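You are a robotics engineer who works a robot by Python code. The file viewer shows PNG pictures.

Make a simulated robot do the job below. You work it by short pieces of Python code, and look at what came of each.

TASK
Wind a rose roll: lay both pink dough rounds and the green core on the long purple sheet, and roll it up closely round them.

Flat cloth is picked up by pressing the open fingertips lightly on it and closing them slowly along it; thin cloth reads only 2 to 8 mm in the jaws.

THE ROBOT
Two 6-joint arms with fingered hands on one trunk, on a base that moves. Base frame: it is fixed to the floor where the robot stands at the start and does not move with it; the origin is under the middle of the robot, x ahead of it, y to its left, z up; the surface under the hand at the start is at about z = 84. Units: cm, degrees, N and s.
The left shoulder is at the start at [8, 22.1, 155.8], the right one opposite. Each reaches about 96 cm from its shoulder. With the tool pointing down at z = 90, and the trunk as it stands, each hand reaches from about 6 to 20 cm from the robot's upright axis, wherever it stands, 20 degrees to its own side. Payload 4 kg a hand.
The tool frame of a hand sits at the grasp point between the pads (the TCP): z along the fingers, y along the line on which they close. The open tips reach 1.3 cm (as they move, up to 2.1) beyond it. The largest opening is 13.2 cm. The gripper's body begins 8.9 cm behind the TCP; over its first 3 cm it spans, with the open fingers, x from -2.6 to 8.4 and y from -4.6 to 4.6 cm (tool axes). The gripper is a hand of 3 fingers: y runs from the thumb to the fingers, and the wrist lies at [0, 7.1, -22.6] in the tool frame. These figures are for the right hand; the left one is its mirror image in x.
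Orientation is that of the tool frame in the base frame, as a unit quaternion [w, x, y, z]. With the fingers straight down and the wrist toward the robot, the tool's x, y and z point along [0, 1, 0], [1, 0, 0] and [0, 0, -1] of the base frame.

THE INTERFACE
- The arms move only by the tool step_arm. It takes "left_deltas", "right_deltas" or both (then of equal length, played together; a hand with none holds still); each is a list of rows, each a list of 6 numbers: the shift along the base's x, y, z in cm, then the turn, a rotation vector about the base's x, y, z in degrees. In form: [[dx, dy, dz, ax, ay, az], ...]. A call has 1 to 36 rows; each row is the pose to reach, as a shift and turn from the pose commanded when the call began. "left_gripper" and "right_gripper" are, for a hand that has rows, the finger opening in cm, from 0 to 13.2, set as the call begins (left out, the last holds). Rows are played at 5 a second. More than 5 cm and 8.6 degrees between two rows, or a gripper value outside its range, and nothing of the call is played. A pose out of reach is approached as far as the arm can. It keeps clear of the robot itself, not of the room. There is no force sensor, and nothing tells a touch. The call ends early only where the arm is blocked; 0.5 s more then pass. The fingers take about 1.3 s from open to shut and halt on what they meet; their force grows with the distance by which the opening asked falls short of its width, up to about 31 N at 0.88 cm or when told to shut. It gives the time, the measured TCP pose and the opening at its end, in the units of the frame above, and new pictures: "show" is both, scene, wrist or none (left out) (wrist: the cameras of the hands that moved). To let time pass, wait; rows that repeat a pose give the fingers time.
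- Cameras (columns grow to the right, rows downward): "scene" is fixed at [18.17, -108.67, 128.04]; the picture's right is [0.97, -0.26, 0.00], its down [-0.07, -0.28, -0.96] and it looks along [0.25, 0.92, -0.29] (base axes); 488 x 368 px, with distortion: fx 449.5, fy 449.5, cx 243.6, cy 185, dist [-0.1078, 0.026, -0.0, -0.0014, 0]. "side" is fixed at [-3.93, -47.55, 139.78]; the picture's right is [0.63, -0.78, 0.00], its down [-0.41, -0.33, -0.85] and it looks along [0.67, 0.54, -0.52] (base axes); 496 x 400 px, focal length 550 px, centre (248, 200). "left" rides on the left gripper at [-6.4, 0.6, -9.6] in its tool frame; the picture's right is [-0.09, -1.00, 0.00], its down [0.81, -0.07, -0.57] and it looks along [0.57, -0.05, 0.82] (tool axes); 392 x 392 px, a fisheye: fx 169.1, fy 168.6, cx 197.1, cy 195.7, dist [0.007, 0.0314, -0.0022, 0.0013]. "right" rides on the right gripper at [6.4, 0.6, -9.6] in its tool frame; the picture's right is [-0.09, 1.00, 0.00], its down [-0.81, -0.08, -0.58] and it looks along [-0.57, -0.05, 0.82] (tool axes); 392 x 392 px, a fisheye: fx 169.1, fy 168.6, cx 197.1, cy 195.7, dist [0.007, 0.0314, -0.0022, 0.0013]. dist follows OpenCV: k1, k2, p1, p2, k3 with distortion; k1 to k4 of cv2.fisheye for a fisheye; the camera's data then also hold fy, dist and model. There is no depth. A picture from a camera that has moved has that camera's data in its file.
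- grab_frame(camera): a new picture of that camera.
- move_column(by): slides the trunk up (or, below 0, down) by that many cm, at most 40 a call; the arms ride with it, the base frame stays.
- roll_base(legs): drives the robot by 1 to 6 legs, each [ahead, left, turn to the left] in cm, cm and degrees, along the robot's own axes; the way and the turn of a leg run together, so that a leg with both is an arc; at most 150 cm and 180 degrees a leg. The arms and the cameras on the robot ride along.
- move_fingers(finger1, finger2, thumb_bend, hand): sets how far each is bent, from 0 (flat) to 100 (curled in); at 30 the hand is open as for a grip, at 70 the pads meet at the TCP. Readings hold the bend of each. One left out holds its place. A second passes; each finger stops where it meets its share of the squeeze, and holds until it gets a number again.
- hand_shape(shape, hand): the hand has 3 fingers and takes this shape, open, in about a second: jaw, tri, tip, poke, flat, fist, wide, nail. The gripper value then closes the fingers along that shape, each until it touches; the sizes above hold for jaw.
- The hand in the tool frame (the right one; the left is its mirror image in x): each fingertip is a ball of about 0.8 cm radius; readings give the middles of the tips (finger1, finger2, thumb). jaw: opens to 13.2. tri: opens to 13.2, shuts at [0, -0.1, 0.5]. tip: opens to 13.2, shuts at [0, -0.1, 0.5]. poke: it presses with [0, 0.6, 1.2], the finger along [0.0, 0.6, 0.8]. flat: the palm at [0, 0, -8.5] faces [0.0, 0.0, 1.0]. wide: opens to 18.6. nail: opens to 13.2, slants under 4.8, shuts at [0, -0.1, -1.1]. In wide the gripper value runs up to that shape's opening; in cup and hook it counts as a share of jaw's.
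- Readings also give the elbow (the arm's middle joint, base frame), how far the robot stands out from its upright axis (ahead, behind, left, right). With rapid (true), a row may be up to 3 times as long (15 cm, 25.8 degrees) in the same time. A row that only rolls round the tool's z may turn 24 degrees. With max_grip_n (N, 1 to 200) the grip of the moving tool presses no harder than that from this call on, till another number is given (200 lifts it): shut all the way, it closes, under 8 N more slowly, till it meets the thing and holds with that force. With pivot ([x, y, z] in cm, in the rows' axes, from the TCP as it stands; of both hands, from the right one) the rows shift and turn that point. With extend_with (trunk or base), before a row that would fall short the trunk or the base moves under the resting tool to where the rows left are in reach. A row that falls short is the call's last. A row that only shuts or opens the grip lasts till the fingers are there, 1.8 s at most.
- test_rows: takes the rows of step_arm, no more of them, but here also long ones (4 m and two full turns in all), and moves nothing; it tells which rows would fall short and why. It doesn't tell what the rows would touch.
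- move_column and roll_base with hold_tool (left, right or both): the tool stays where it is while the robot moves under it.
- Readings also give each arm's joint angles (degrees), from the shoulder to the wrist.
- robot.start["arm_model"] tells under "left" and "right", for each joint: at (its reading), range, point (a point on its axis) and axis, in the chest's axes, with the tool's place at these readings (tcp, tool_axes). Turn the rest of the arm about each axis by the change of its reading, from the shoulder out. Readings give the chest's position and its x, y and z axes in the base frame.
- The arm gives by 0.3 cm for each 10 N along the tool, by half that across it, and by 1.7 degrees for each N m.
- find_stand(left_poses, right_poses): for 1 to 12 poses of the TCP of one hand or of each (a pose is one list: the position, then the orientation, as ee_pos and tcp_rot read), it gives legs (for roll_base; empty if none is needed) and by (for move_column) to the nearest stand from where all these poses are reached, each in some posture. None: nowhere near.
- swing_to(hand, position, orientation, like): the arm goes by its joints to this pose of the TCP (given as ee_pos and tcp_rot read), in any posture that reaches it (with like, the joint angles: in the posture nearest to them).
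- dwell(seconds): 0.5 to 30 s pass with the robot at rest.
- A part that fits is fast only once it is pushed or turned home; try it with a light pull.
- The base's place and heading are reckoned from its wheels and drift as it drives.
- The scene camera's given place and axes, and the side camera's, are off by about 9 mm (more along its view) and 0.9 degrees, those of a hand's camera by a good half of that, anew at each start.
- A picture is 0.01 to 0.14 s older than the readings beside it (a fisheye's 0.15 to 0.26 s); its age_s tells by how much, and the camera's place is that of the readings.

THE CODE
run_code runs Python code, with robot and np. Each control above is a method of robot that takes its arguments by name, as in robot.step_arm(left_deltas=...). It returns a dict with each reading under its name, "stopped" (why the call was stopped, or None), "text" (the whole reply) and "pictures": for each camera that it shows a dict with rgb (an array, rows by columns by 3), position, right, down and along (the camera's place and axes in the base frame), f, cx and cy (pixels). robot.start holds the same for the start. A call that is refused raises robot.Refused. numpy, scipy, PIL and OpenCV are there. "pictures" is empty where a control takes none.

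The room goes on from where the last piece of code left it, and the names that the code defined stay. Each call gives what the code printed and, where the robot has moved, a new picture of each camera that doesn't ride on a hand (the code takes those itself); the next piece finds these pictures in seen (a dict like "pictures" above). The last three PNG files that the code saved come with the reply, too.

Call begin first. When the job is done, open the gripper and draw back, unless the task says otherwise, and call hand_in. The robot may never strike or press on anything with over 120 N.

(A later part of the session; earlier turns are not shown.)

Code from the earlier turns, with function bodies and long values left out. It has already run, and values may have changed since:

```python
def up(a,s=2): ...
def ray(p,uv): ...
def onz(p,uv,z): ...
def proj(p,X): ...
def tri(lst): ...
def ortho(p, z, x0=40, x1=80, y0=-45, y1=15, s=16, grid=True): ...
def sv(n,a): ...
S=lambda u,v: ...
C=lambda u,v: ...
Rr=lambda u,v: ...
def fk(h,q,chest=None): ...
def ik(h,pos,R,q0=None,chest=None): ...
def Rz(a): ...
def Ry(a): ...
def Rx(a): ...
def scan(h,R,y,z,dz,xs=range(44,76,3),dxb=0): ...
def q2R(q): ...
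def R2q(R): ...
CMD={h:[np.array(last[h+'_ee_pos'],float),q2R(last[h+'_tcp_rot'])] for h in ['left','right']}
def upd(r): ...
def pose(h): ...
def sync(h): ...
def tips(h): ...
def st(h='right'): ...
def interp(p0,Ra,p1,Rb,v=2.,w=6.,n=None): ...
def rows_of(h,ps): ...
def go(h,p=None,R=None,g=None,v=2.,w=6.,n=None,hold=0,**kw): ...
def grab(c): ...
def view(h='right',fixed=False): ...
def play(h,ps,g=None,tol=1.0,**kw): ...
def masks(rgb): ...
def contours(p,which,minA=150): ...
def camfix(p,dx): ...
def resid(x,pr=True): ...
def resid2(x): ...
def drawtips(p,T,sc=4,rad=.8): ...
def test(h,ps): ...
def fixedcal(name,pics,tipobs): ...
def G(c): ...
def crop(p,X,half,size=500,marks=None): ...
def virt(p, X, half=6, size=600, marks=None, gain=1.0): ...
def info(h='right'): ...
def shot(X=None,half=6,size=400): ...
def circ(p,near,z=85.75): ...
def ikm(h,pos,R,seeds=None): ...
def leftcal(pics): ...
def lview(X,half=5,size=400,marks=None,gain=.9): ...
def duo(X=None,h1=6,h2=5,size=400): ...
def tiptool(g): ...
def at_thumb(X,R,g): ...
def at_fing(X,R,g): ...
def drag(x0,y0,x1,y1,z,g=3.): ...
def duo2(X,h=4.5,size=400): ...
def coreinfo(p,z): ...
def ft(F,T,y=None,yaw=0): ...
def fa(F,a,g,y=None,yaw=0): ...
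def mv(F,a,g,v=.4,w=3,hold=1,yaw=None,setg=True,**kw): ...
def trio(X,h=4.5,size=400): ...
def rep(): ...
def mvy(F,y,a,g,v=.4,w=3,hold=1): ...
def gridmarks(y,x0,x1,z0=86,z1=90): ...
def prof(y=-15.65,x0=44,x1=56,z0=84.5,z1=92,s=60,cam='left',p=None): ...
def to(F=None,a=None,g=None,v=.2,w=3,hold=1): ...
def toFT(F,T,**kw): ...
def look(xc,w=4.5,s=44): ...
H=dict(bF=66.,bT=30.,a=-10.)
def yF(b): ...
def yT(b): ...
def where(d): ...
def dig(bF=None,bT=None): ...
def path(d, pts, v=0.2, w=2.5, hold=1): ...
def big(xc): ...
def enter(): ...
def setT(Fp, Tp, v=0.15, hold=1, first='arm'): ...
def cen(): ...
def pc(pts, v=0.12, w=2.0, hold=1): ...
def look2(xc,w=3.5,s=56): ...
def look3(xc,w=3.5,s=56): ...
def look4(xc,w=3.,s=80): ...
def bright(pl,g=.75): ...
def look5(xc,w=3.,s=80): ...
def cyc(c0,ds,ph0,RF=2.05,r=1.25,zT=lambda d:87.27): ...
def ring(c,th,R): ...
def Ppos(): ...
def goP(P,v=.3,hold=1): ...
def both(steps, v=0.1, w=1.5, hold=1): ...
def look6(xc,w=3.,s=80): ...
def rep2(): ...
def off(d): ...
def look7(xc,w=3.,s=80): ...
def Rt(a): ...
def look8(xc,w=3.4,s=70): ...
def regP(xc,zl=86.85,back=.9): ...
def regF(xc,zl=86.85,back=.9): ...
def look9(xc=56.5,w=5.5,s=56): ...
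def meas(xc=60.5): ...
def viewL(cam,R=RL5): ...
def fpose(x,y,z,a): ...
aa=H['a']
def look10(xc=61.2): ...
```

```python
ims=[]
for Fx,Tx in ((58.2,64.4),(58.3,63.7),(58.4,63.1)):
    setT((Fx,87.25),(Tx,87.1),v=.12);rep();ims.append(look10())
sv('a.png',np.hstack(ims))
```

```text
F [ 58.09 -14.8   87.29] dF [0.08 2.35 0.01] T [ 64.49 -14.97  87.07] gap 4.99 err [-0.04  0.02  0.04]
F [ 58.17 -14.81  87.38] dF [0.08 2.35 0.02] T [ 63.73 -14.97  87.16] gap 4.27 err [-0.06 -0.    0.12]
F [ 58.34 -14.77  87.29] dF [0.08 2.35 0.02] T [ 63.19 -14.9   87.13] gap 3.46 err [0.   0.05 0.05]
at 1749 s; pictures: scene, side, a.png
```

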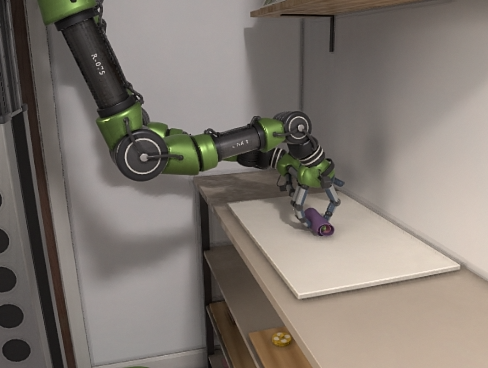

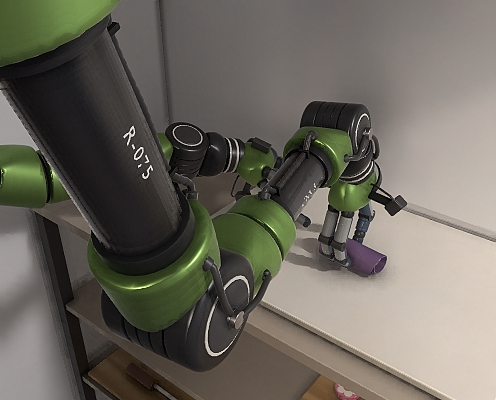

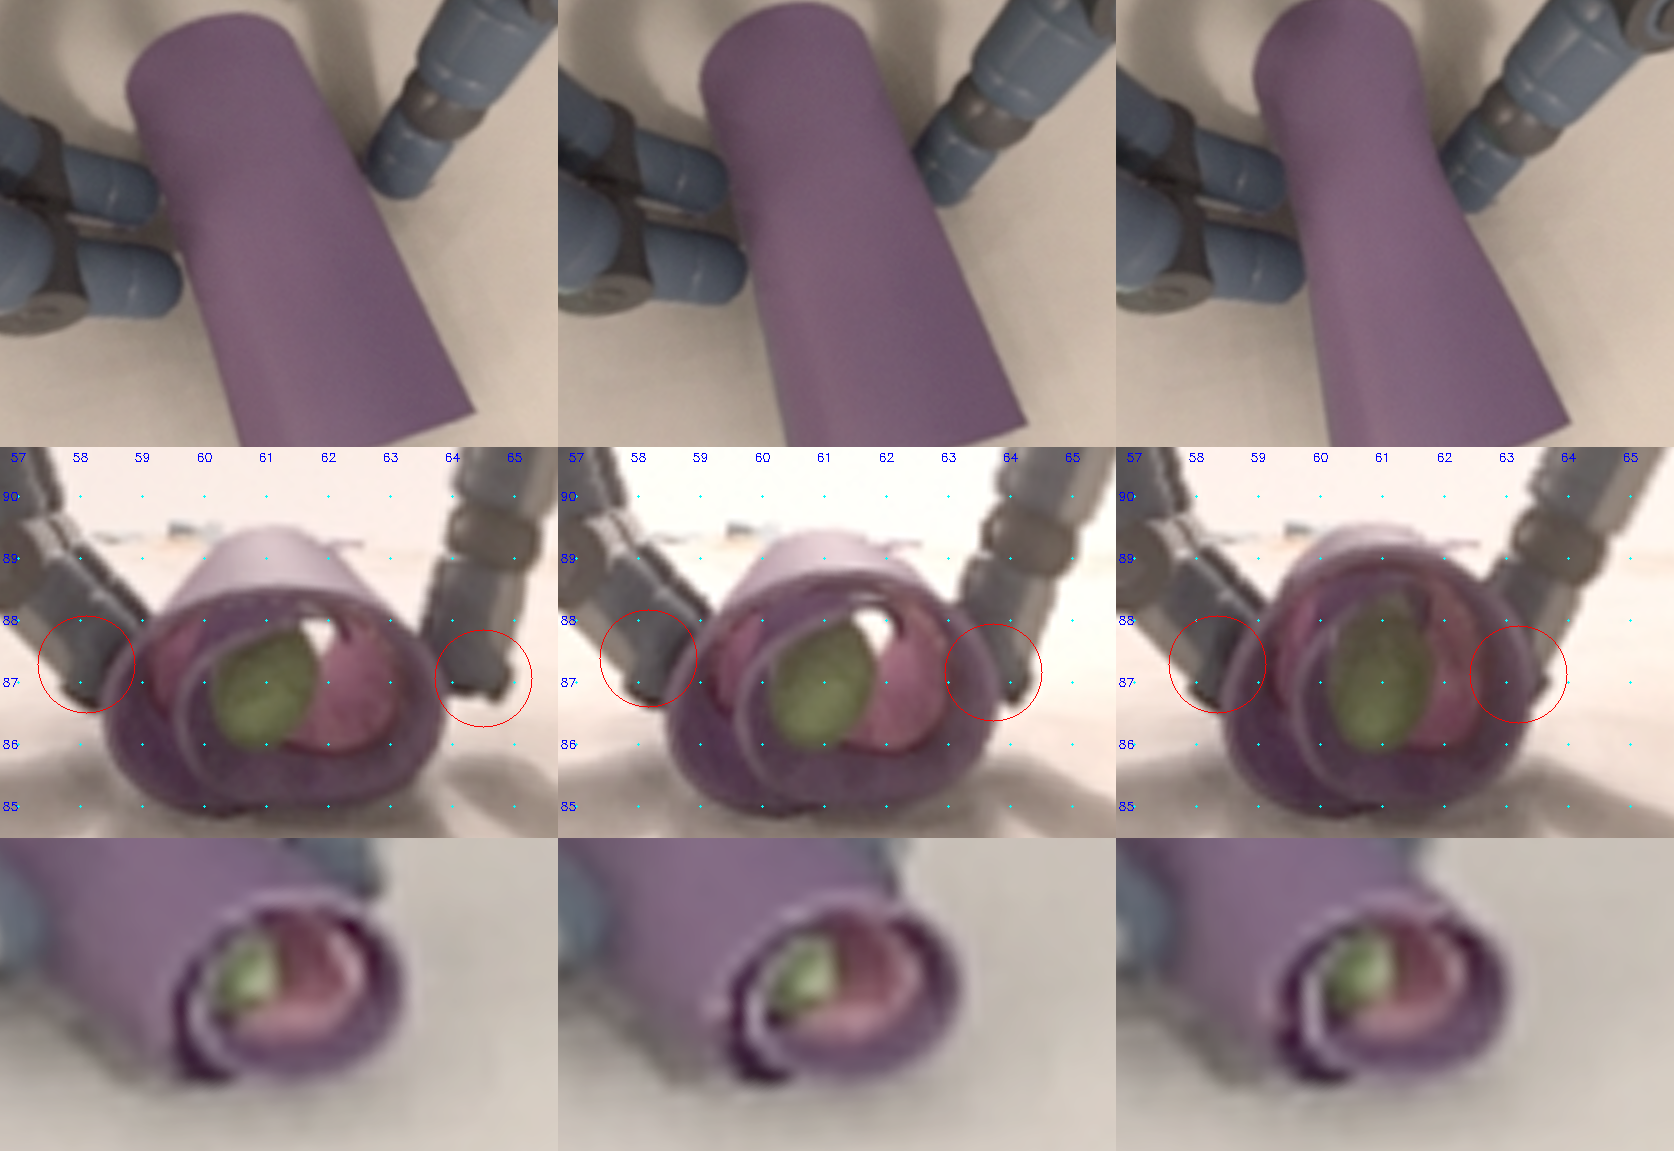

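```python
ims=[]
setT((58.4,87.25),(62.8,87.1),v=.12);rep();robot.dwell(seconds=2);ims.append(look10())
for Fx,Tx in ((58.3,63.7),(57.8,64.6)):
    setT((Fx,87.25),(Tx,87.1),v=.12,first='thumb');rep();ims.append(look10())
sv('a.png',np.hstack(ims))
```

```text
F [ 58.3  -14.76  87.32] dF [0.08 2.35 0.02] T [ 62.91 -14.91  87.17] gap 3.23 err [-0.03  0.06  0.06]
F [ 58.24 -14.82  87.21] dF [0.08 2.35 0.01] T [ 63.79 -14.92  87.07] gap 4.14 err [ 0.01 -0.   -0.05]
F [ 57.74 -14.85  87.19] dF [0.08 2.35 0.01] T [ 64.57 -14.98  86.92] gap 5.43 err [ 0.01 -0.03 -0.08]
at 1757 s; pictures: scene, side, a.png
```

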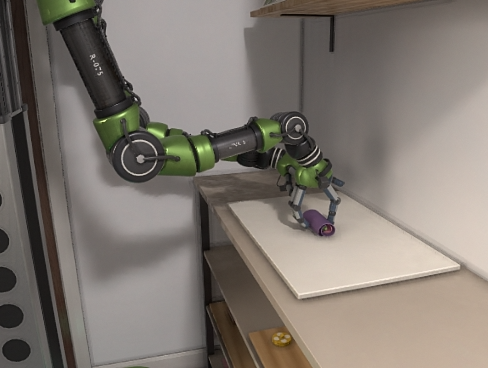

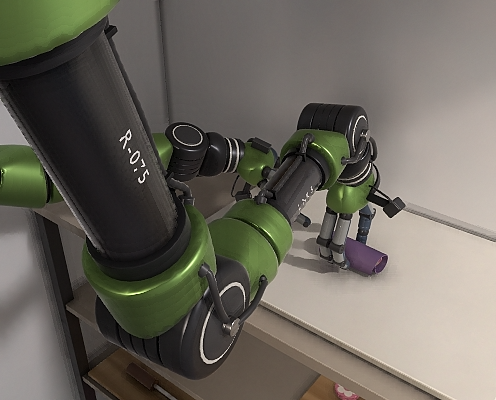

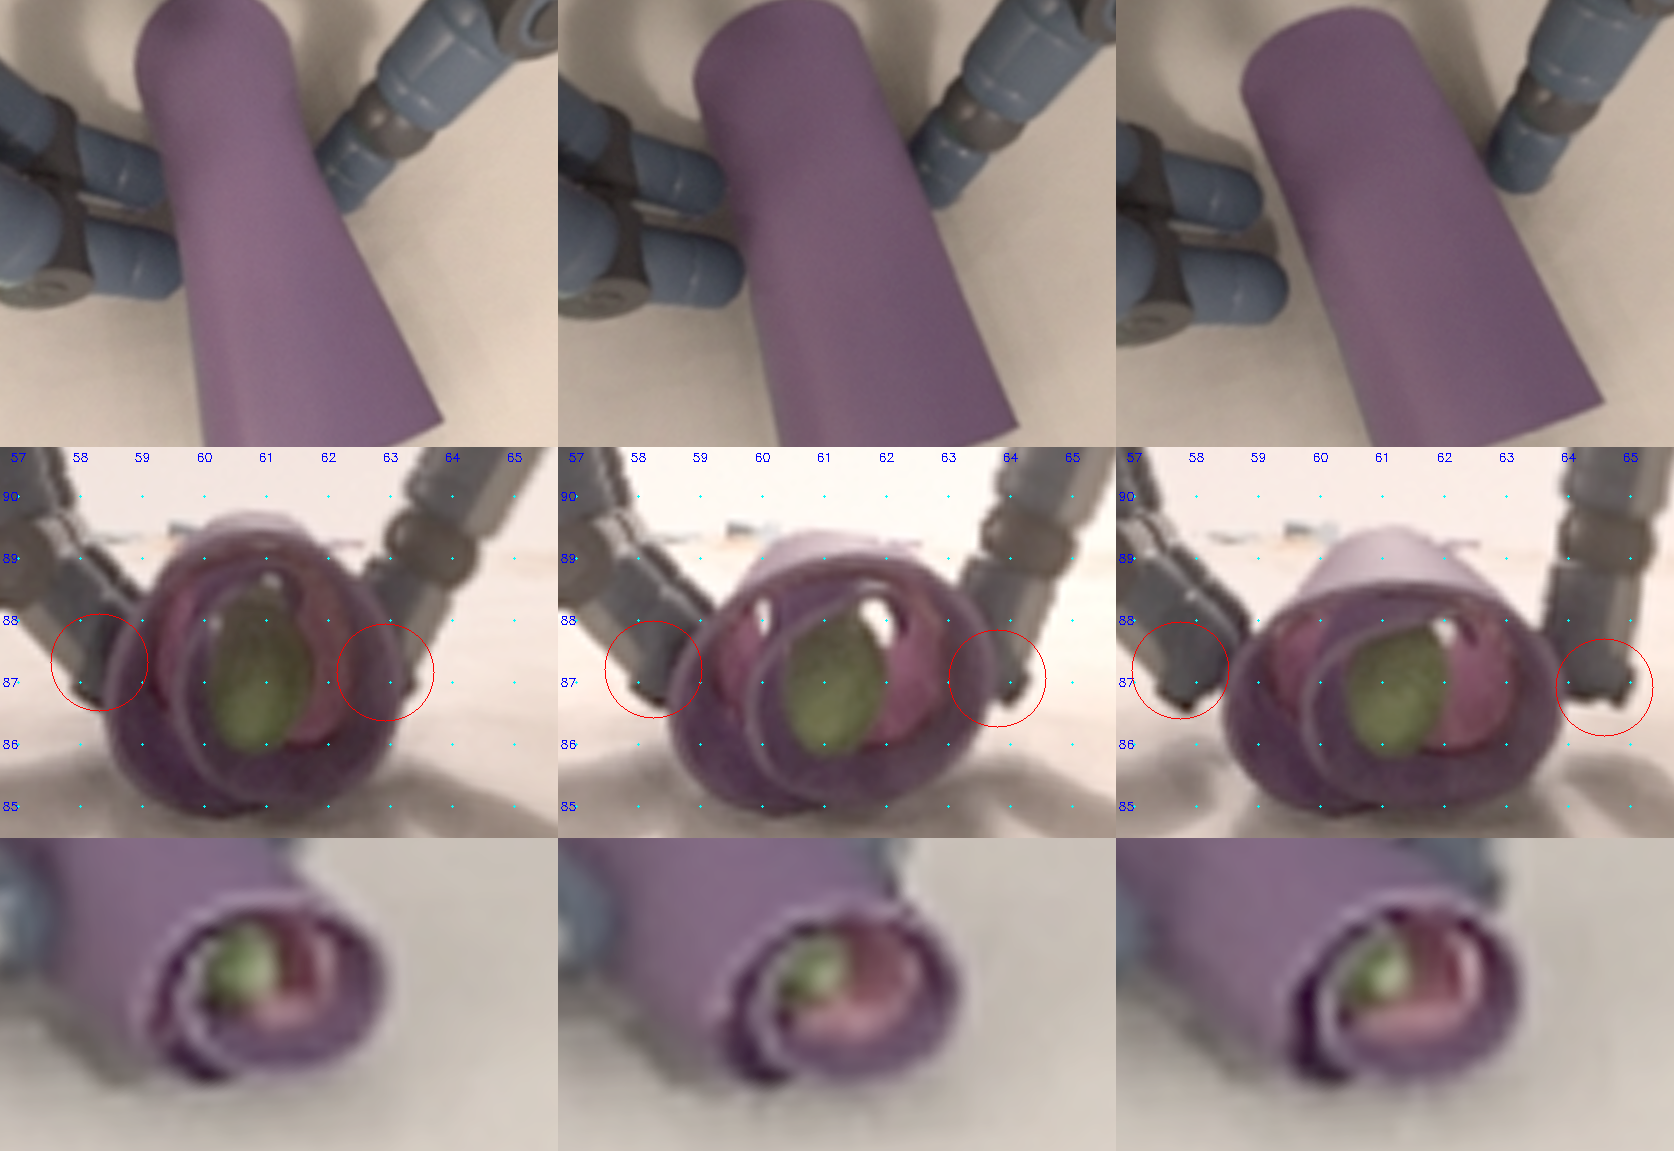

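```python
ims=[]
YC=-15.5;YAW=-1.8
setT((57.7,88.0),(64.5,87.9),v=.2)
setT((58.5,88.0),(63.6,87.9),v=.12)
setT((58.6,88.0),(63.2,87.9),v=.12);rep();ims.append(look10())
setT((58.6,87.3),(63.2,87.2),v=.08);rep();ims.append(look10())
setT((58.6,86.75),(63.2,86.7),v=.08);rep();ims.append(look10())
sv('a.png',np.hstack(ims))
```

```text
F [ 58.38 -15.59  87.98] dF [0.1  2.35 0.01] T [ 63.17 -15.81  87.84] gap 3.42 err [-0.15 -0.08 -0.03]
F [ 58.54 -15.55  87.34] dF [0.1  2.35 0.01] T [ 63.33 -15.77  87.2 ] gap 3.4 err [ 0.01 -0.04  0.03]
F [ 58.46 -15.51  86.88] dF [0.1  2.35 0.01] T [ 63.26 -15.71  86.79] gap 3.44 err [-0.07  0.01  0.12]
at 1768 s; pictures: scene, side, a.png
```

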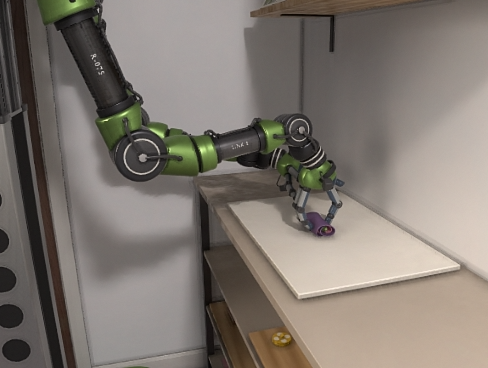

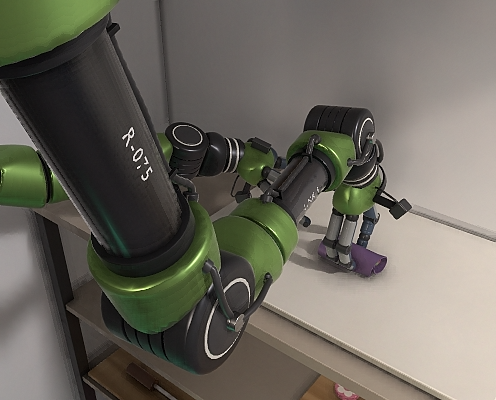

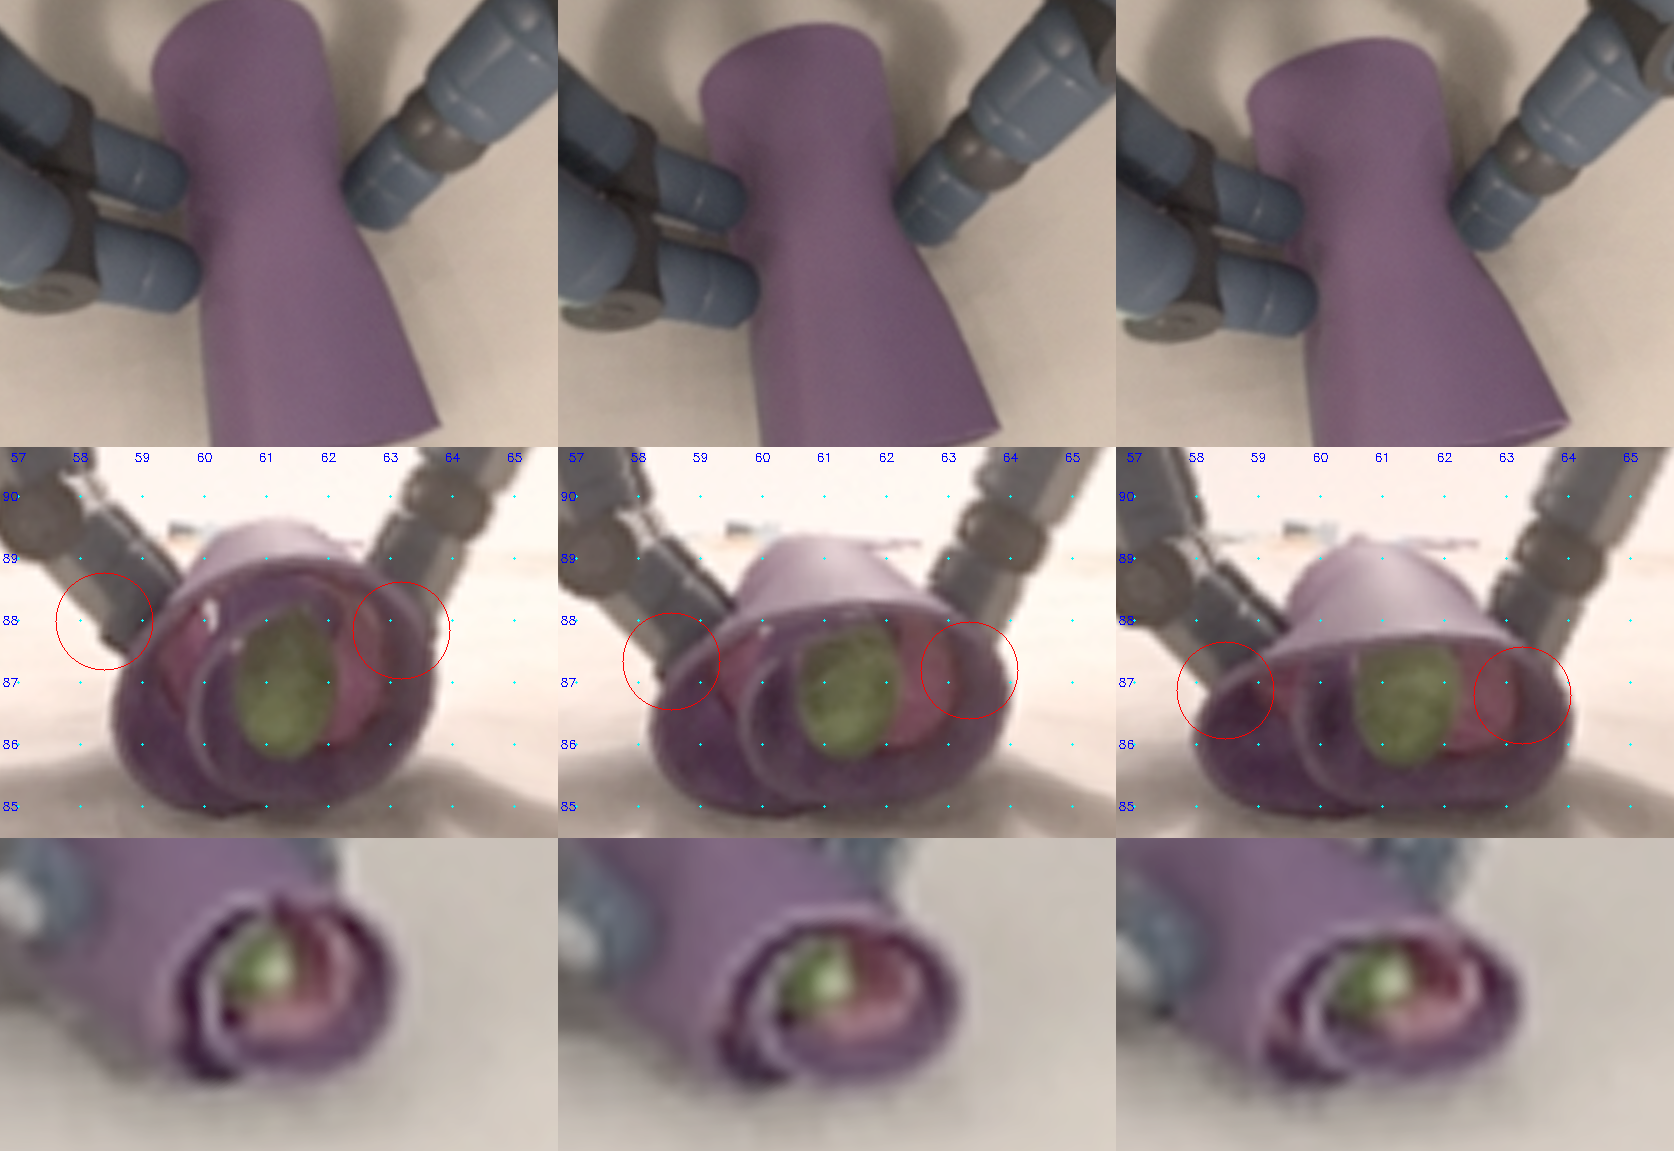

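```python
ims=[]
setT((58.2,86.8),(63.7,86.75),v=.1,first='thumb');rep();ims.append(look10())
setT((57.4,86.9),(64.8,86.85),v=.15,first='thumb');rep();robot.dwell(seconds=2);ims.append(look10())
sv('a.png',np.hstack(ims))
```

```text
F [ 58.09 -15.47  86.67] dF [0.11 2.35 0.02] T [ 63.71 -15.68  86.62] gap 4.22 err [-0.04  0.04 -0.13]
F [ 57.08 -15.61  87.  ] dF [0.1  2.35 0.02] T [ 64.6  -15.9   86.96] gap 6.16 err [-0.25 -0.1   0.1 ]
at 1776 s; pictures: scene, side, a.png
```

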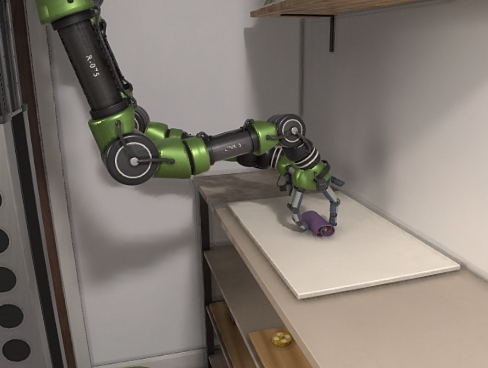

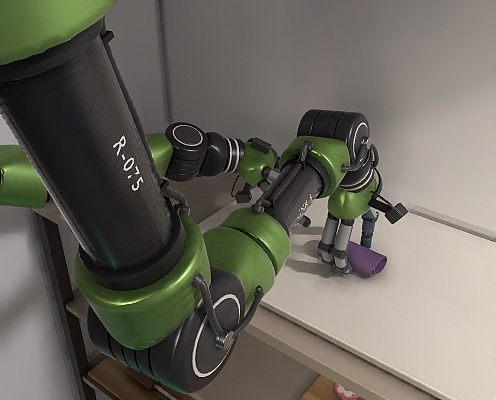

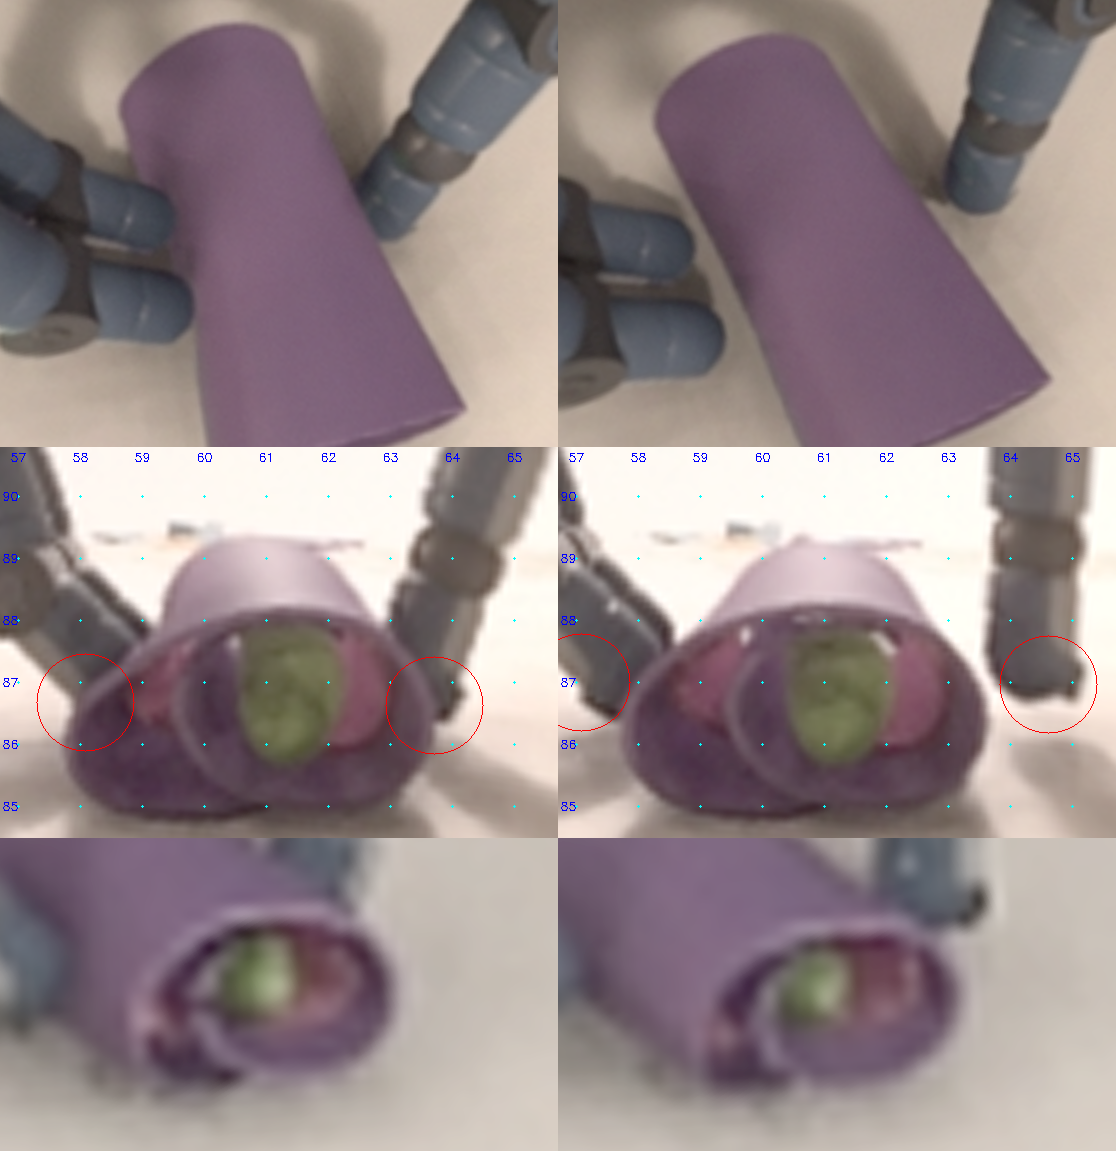

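```python
ims=[]
setT((57.4,87.9),(64.6,87.5),v=.2)
setT((58.7,87.85),(64.0,87.4),v=.12)
setT((58.8,87.85),(63.35,87.4),v=.12);rep();ims.append(look10())
aa=H['a']
path('F',[(58.7,88.3,aa),(57.9,88.35,aa)],v=.08);rep();ims.append(look10(60.4))
path('F',[(57.3,88.2,aa),(56.9,87.9,aa)],v=.08);rep();ims.append(look10(59.4))
sv('a.png',np.hstack(ims))
```

```text
F [ 58.67 -15.46  87.92] dF [0.1  2.35 0.  ] T [ 63.47 -15.62  87.41] gap 3.44 err [-0.06  0.05  0.06]
F [ 57.77 -15.5   88.39] dF [0.1  2.35 0.  ] T [ 62.57 -15.66  87.88] gap 3.4 err [-0.06  0.01  0.03]
F [ 56.81 -15.5   88.02] dF [0.1  2.35 0.01] T [ 61.61 -15.65  87.51] gap 3.4 err [-0.02  0.01  0.11]
Traceback (most recent call last):
  File "code208", line 8, in <module>
    sv('a.png',np.hstack(ims))
               ~~~~~~~~~^^^^^
ValueError: all the input array dimensions except for the concatenation axis must match exactly, but along dimension 0, the array at index 0 has size 1151 and the array at index 1 has size 1153
at 1792 s; pictures: scene, side
```

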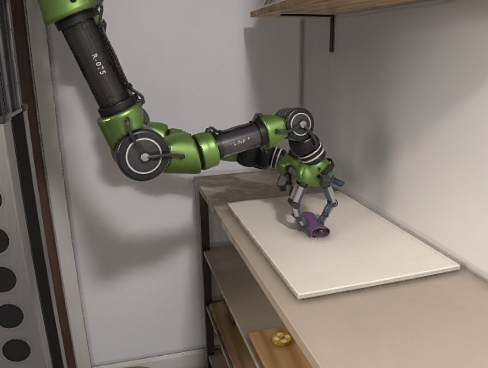

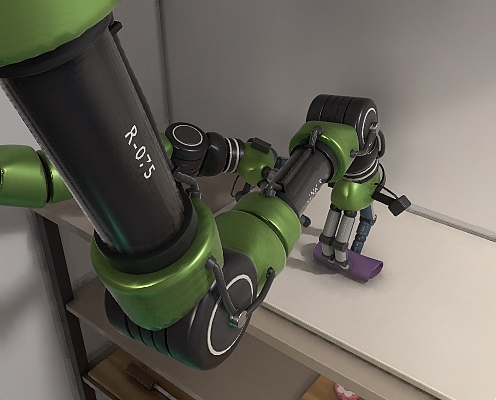

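```python
def hs(ims):
    n=min(i.shape[0] for i in ims);return np.hstack([i[:n] for i in ims])
sv('a.png',hs(ims))
```

```text
at 1792 s; pictures: a.png
```

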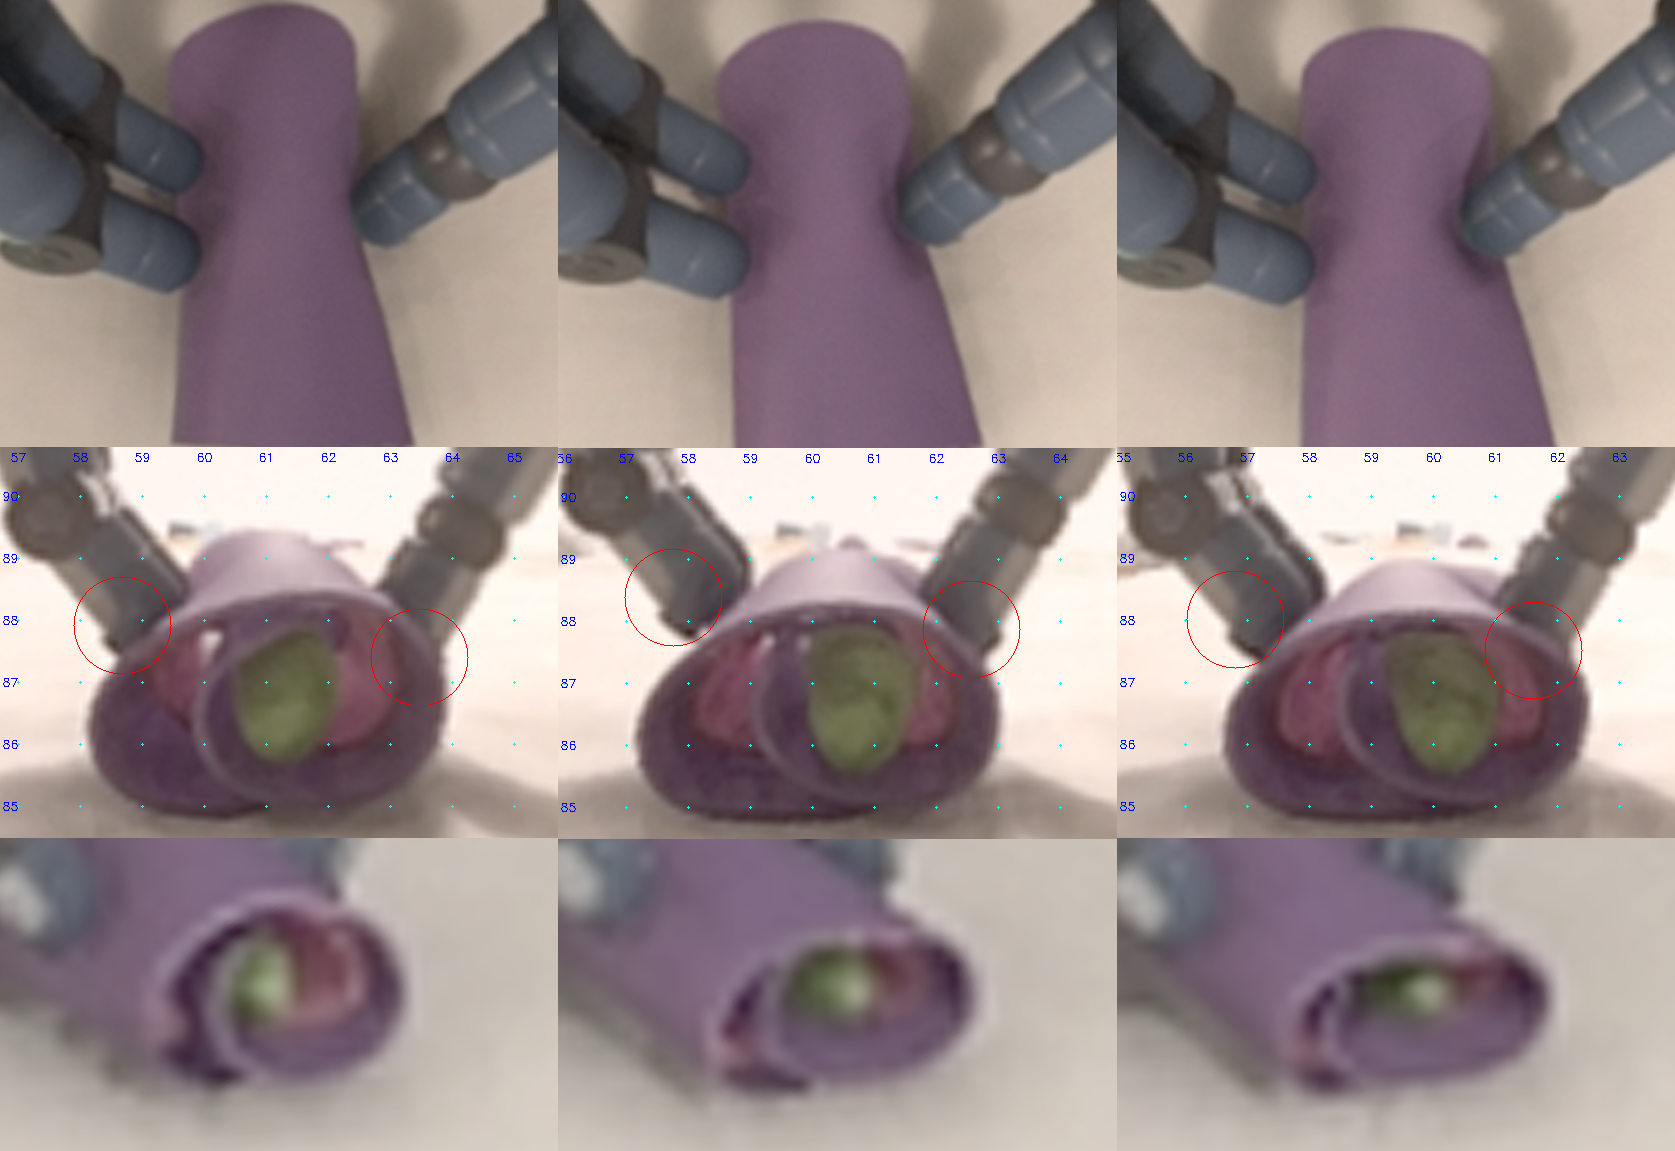

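```python
ims=[]
setT((56.9,87.9),(62.9,87.7),v=.12,first='thumb');rep();ims.append(look10(60))
setT((57.9,87.9),(62.9,87.6),v=.12)
setT((58.1,87.7),(62.5,87.5),v=.1);rep();ims.append(look10(60))
setT((58.1,86.9),(62.5,86.8),v=.08);rep();ims.append(look10(60))
sv('a.png',hs(ims))
```

```text
F [ 56.96 -15.62  87.86] dF [0.11 2.35 0.02] T [ 62.93 -15.73  87.57] gap 4.64 err [ 0.14 -0.11 -0.06]
F [ 58.06 -15.54  87.72] dF [0.1  2.35 0.01] T [ 62.66 -15.73  87.42] gap 3.3 err [ 0.03 -0.03 -0.  ]
F [ 57.8  -15.5   86.98] dF [-0.05  2.42  0.05] T [ 62.49 -15.72  86.78] gap 3.28 err [-0.15 -0.02  0.05]
at 1803 s; pictures: scene, side, a.png
```

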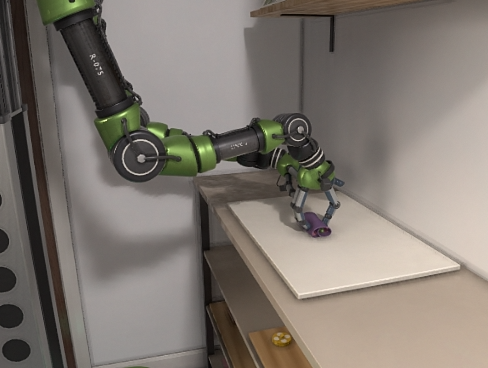

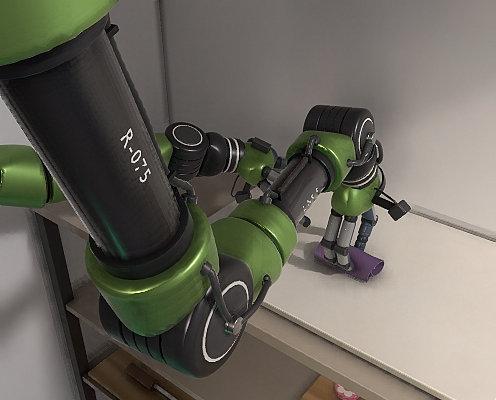

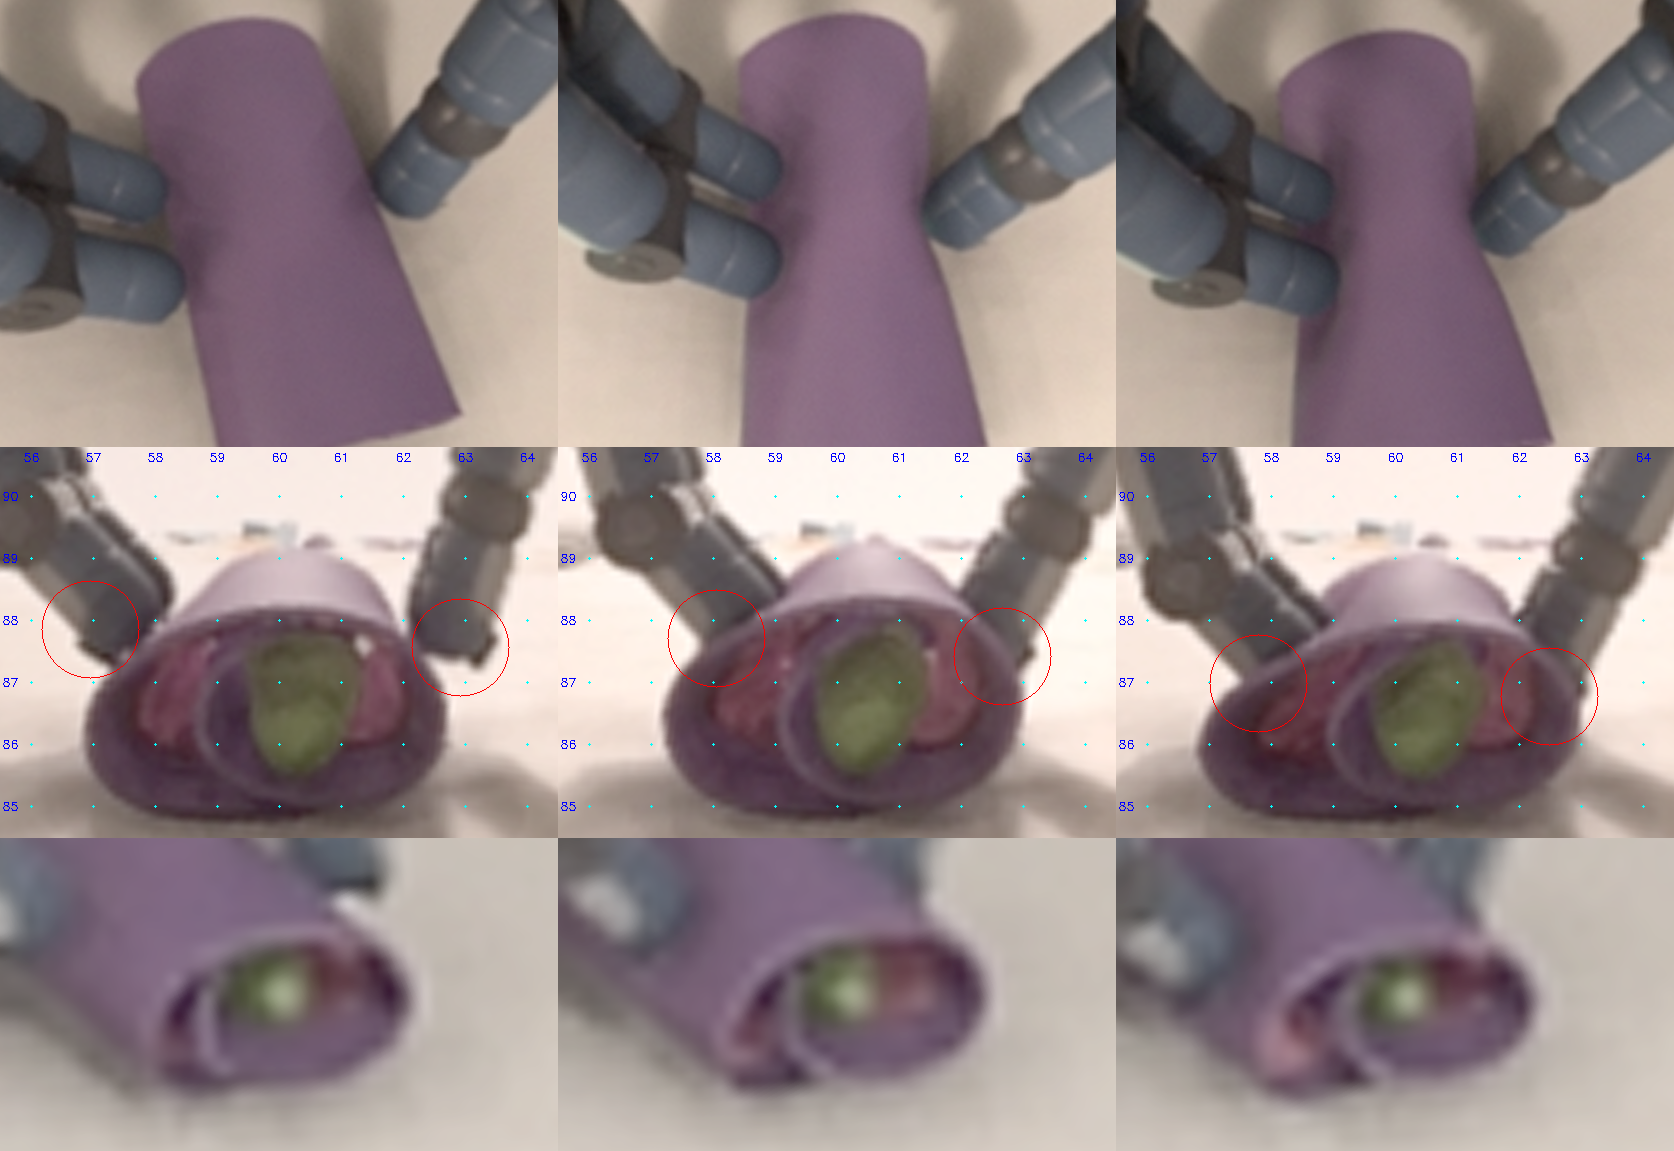

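```python
ims=[]
setT((58.45,87.1),(62.55,86.8),v=.08);rep();ims.append(look10(60))
setT((58.45,87.7),(62.55,87.1),v=.08);rep();ims.append(look10(60))
setT((58.3,88.3),(62.35,87.4),v=.08);rep();ims.append(look10(60))
sv('a.png',hs(ims))
```

```text
F [ 58.23 -15.46  87.26] dF [ 0.    2.47 -0.02] T [ 62.71 -15.61  86.76] gap 3.11 err [-0.06  0.04  0.09]
F [ 58.28 -15.42  87.73] dF [ 0.    2.47 -0.02] T [ 62.66 -15.57  86.95] gap 3.09 err [-0.01  0.08 -0.05]
F [ 58.24 -15.56  88.21] dF [0.03 2.34 0.01] T [ 62.42 -15.66  87.2 ] gap 3.0 err [-0.04  0.01 -0.09]
at 1811 s; pictures: scene, side, a.png
```

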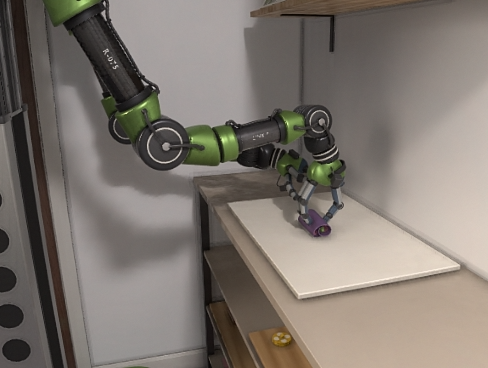

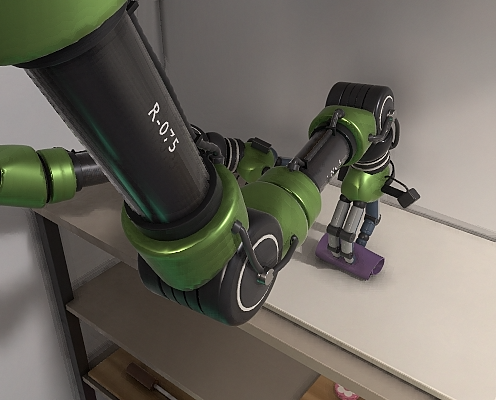

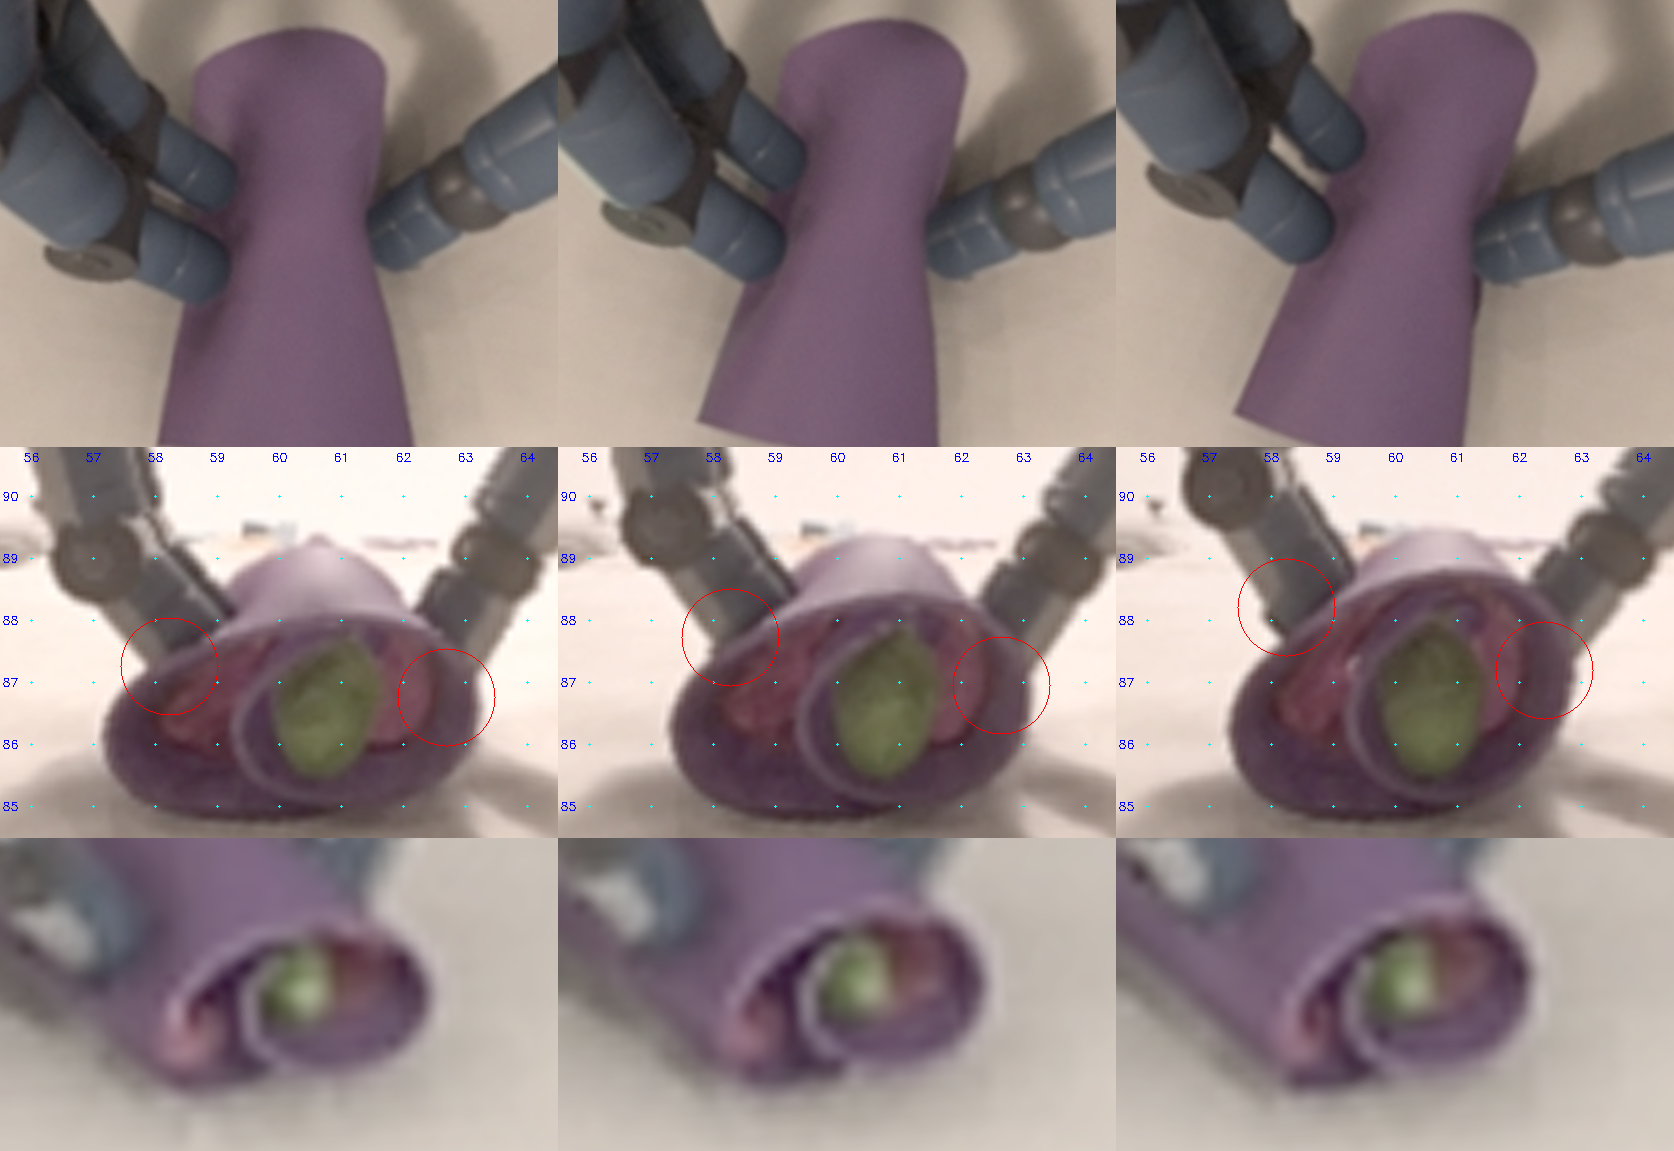

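```python
print(H)
goP((55.5,-7.5,90),v=.8,hold=0)
goP((55.5,-12.8,87.6),v=.6,hold=0)
goP((55.8,-13.1,86.8),v=.3,hold=1)
def look11(xc=60):
    robot.dwell(seconds=.5)
    a=prof(y=-13.,x0=xc-4.5,x1=xc+4.49,z0=84.2,z1=90.5,s=62,p=bright(G('left')))
    n=a.shape[1]
    b=shot(np.array([xc,-15.6,87.3]),7.5,n)[int(n*.1):int(n*.9)]
    c=virt(G('scene'),(xc,-20,87.3),4.5,n,gain=1.5)['rgb'][int(n*.22):int(n*.78)]
    return np.vstack([b,a,c])
ims=[look11()]
goP((57.2,-13.1,86.8),v=.12,hold=1);rep2();ims.append(look11())
goP((57.9,-13.1,86.8),v=.1,hold=1);rep2();ims.append(look11())
sv('a.png',hs(ims))
```

```text
{'bF': 66, 'bT': 59.55000000000042, 'a': np.float64(13.908679845095769)}
F [ 58.23 -15.56  88.22] dF [0.03 2.34 0.01] T [ 62.41 -15.66  87.21] gap 3.01 err [-0.05  0.01 -0.08]
P [ 57.23 -12.96  86.71] cmd [ 57.2 -13.1  86.8] | F [ 58.3 -15.5  88.3] T [ 62.31 -15.66  87.41] {'bF': 66, 'bT': 59.55000000000042, 'a': np.float64(13.908679845095769)}
F [ 58.23 -15.57  88.22] dF [0.03 2.34 0.01] T [ 62.41 -15.67  87.21] gap 3.01 err [-0.05  0.   -0.08]
P [ 57.79 -12.94  86.63] cmd [ 57.9 -13.1  86.8] | F [ 58.3 -15.5  88.3] T [ 62.31 -15.66  87.41] {'bF': 66, 'bT': 59.55000000000042, 'a': np.float64(13.908679845095769)}
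at 1823 s; pictures: scene, side, a.png
```

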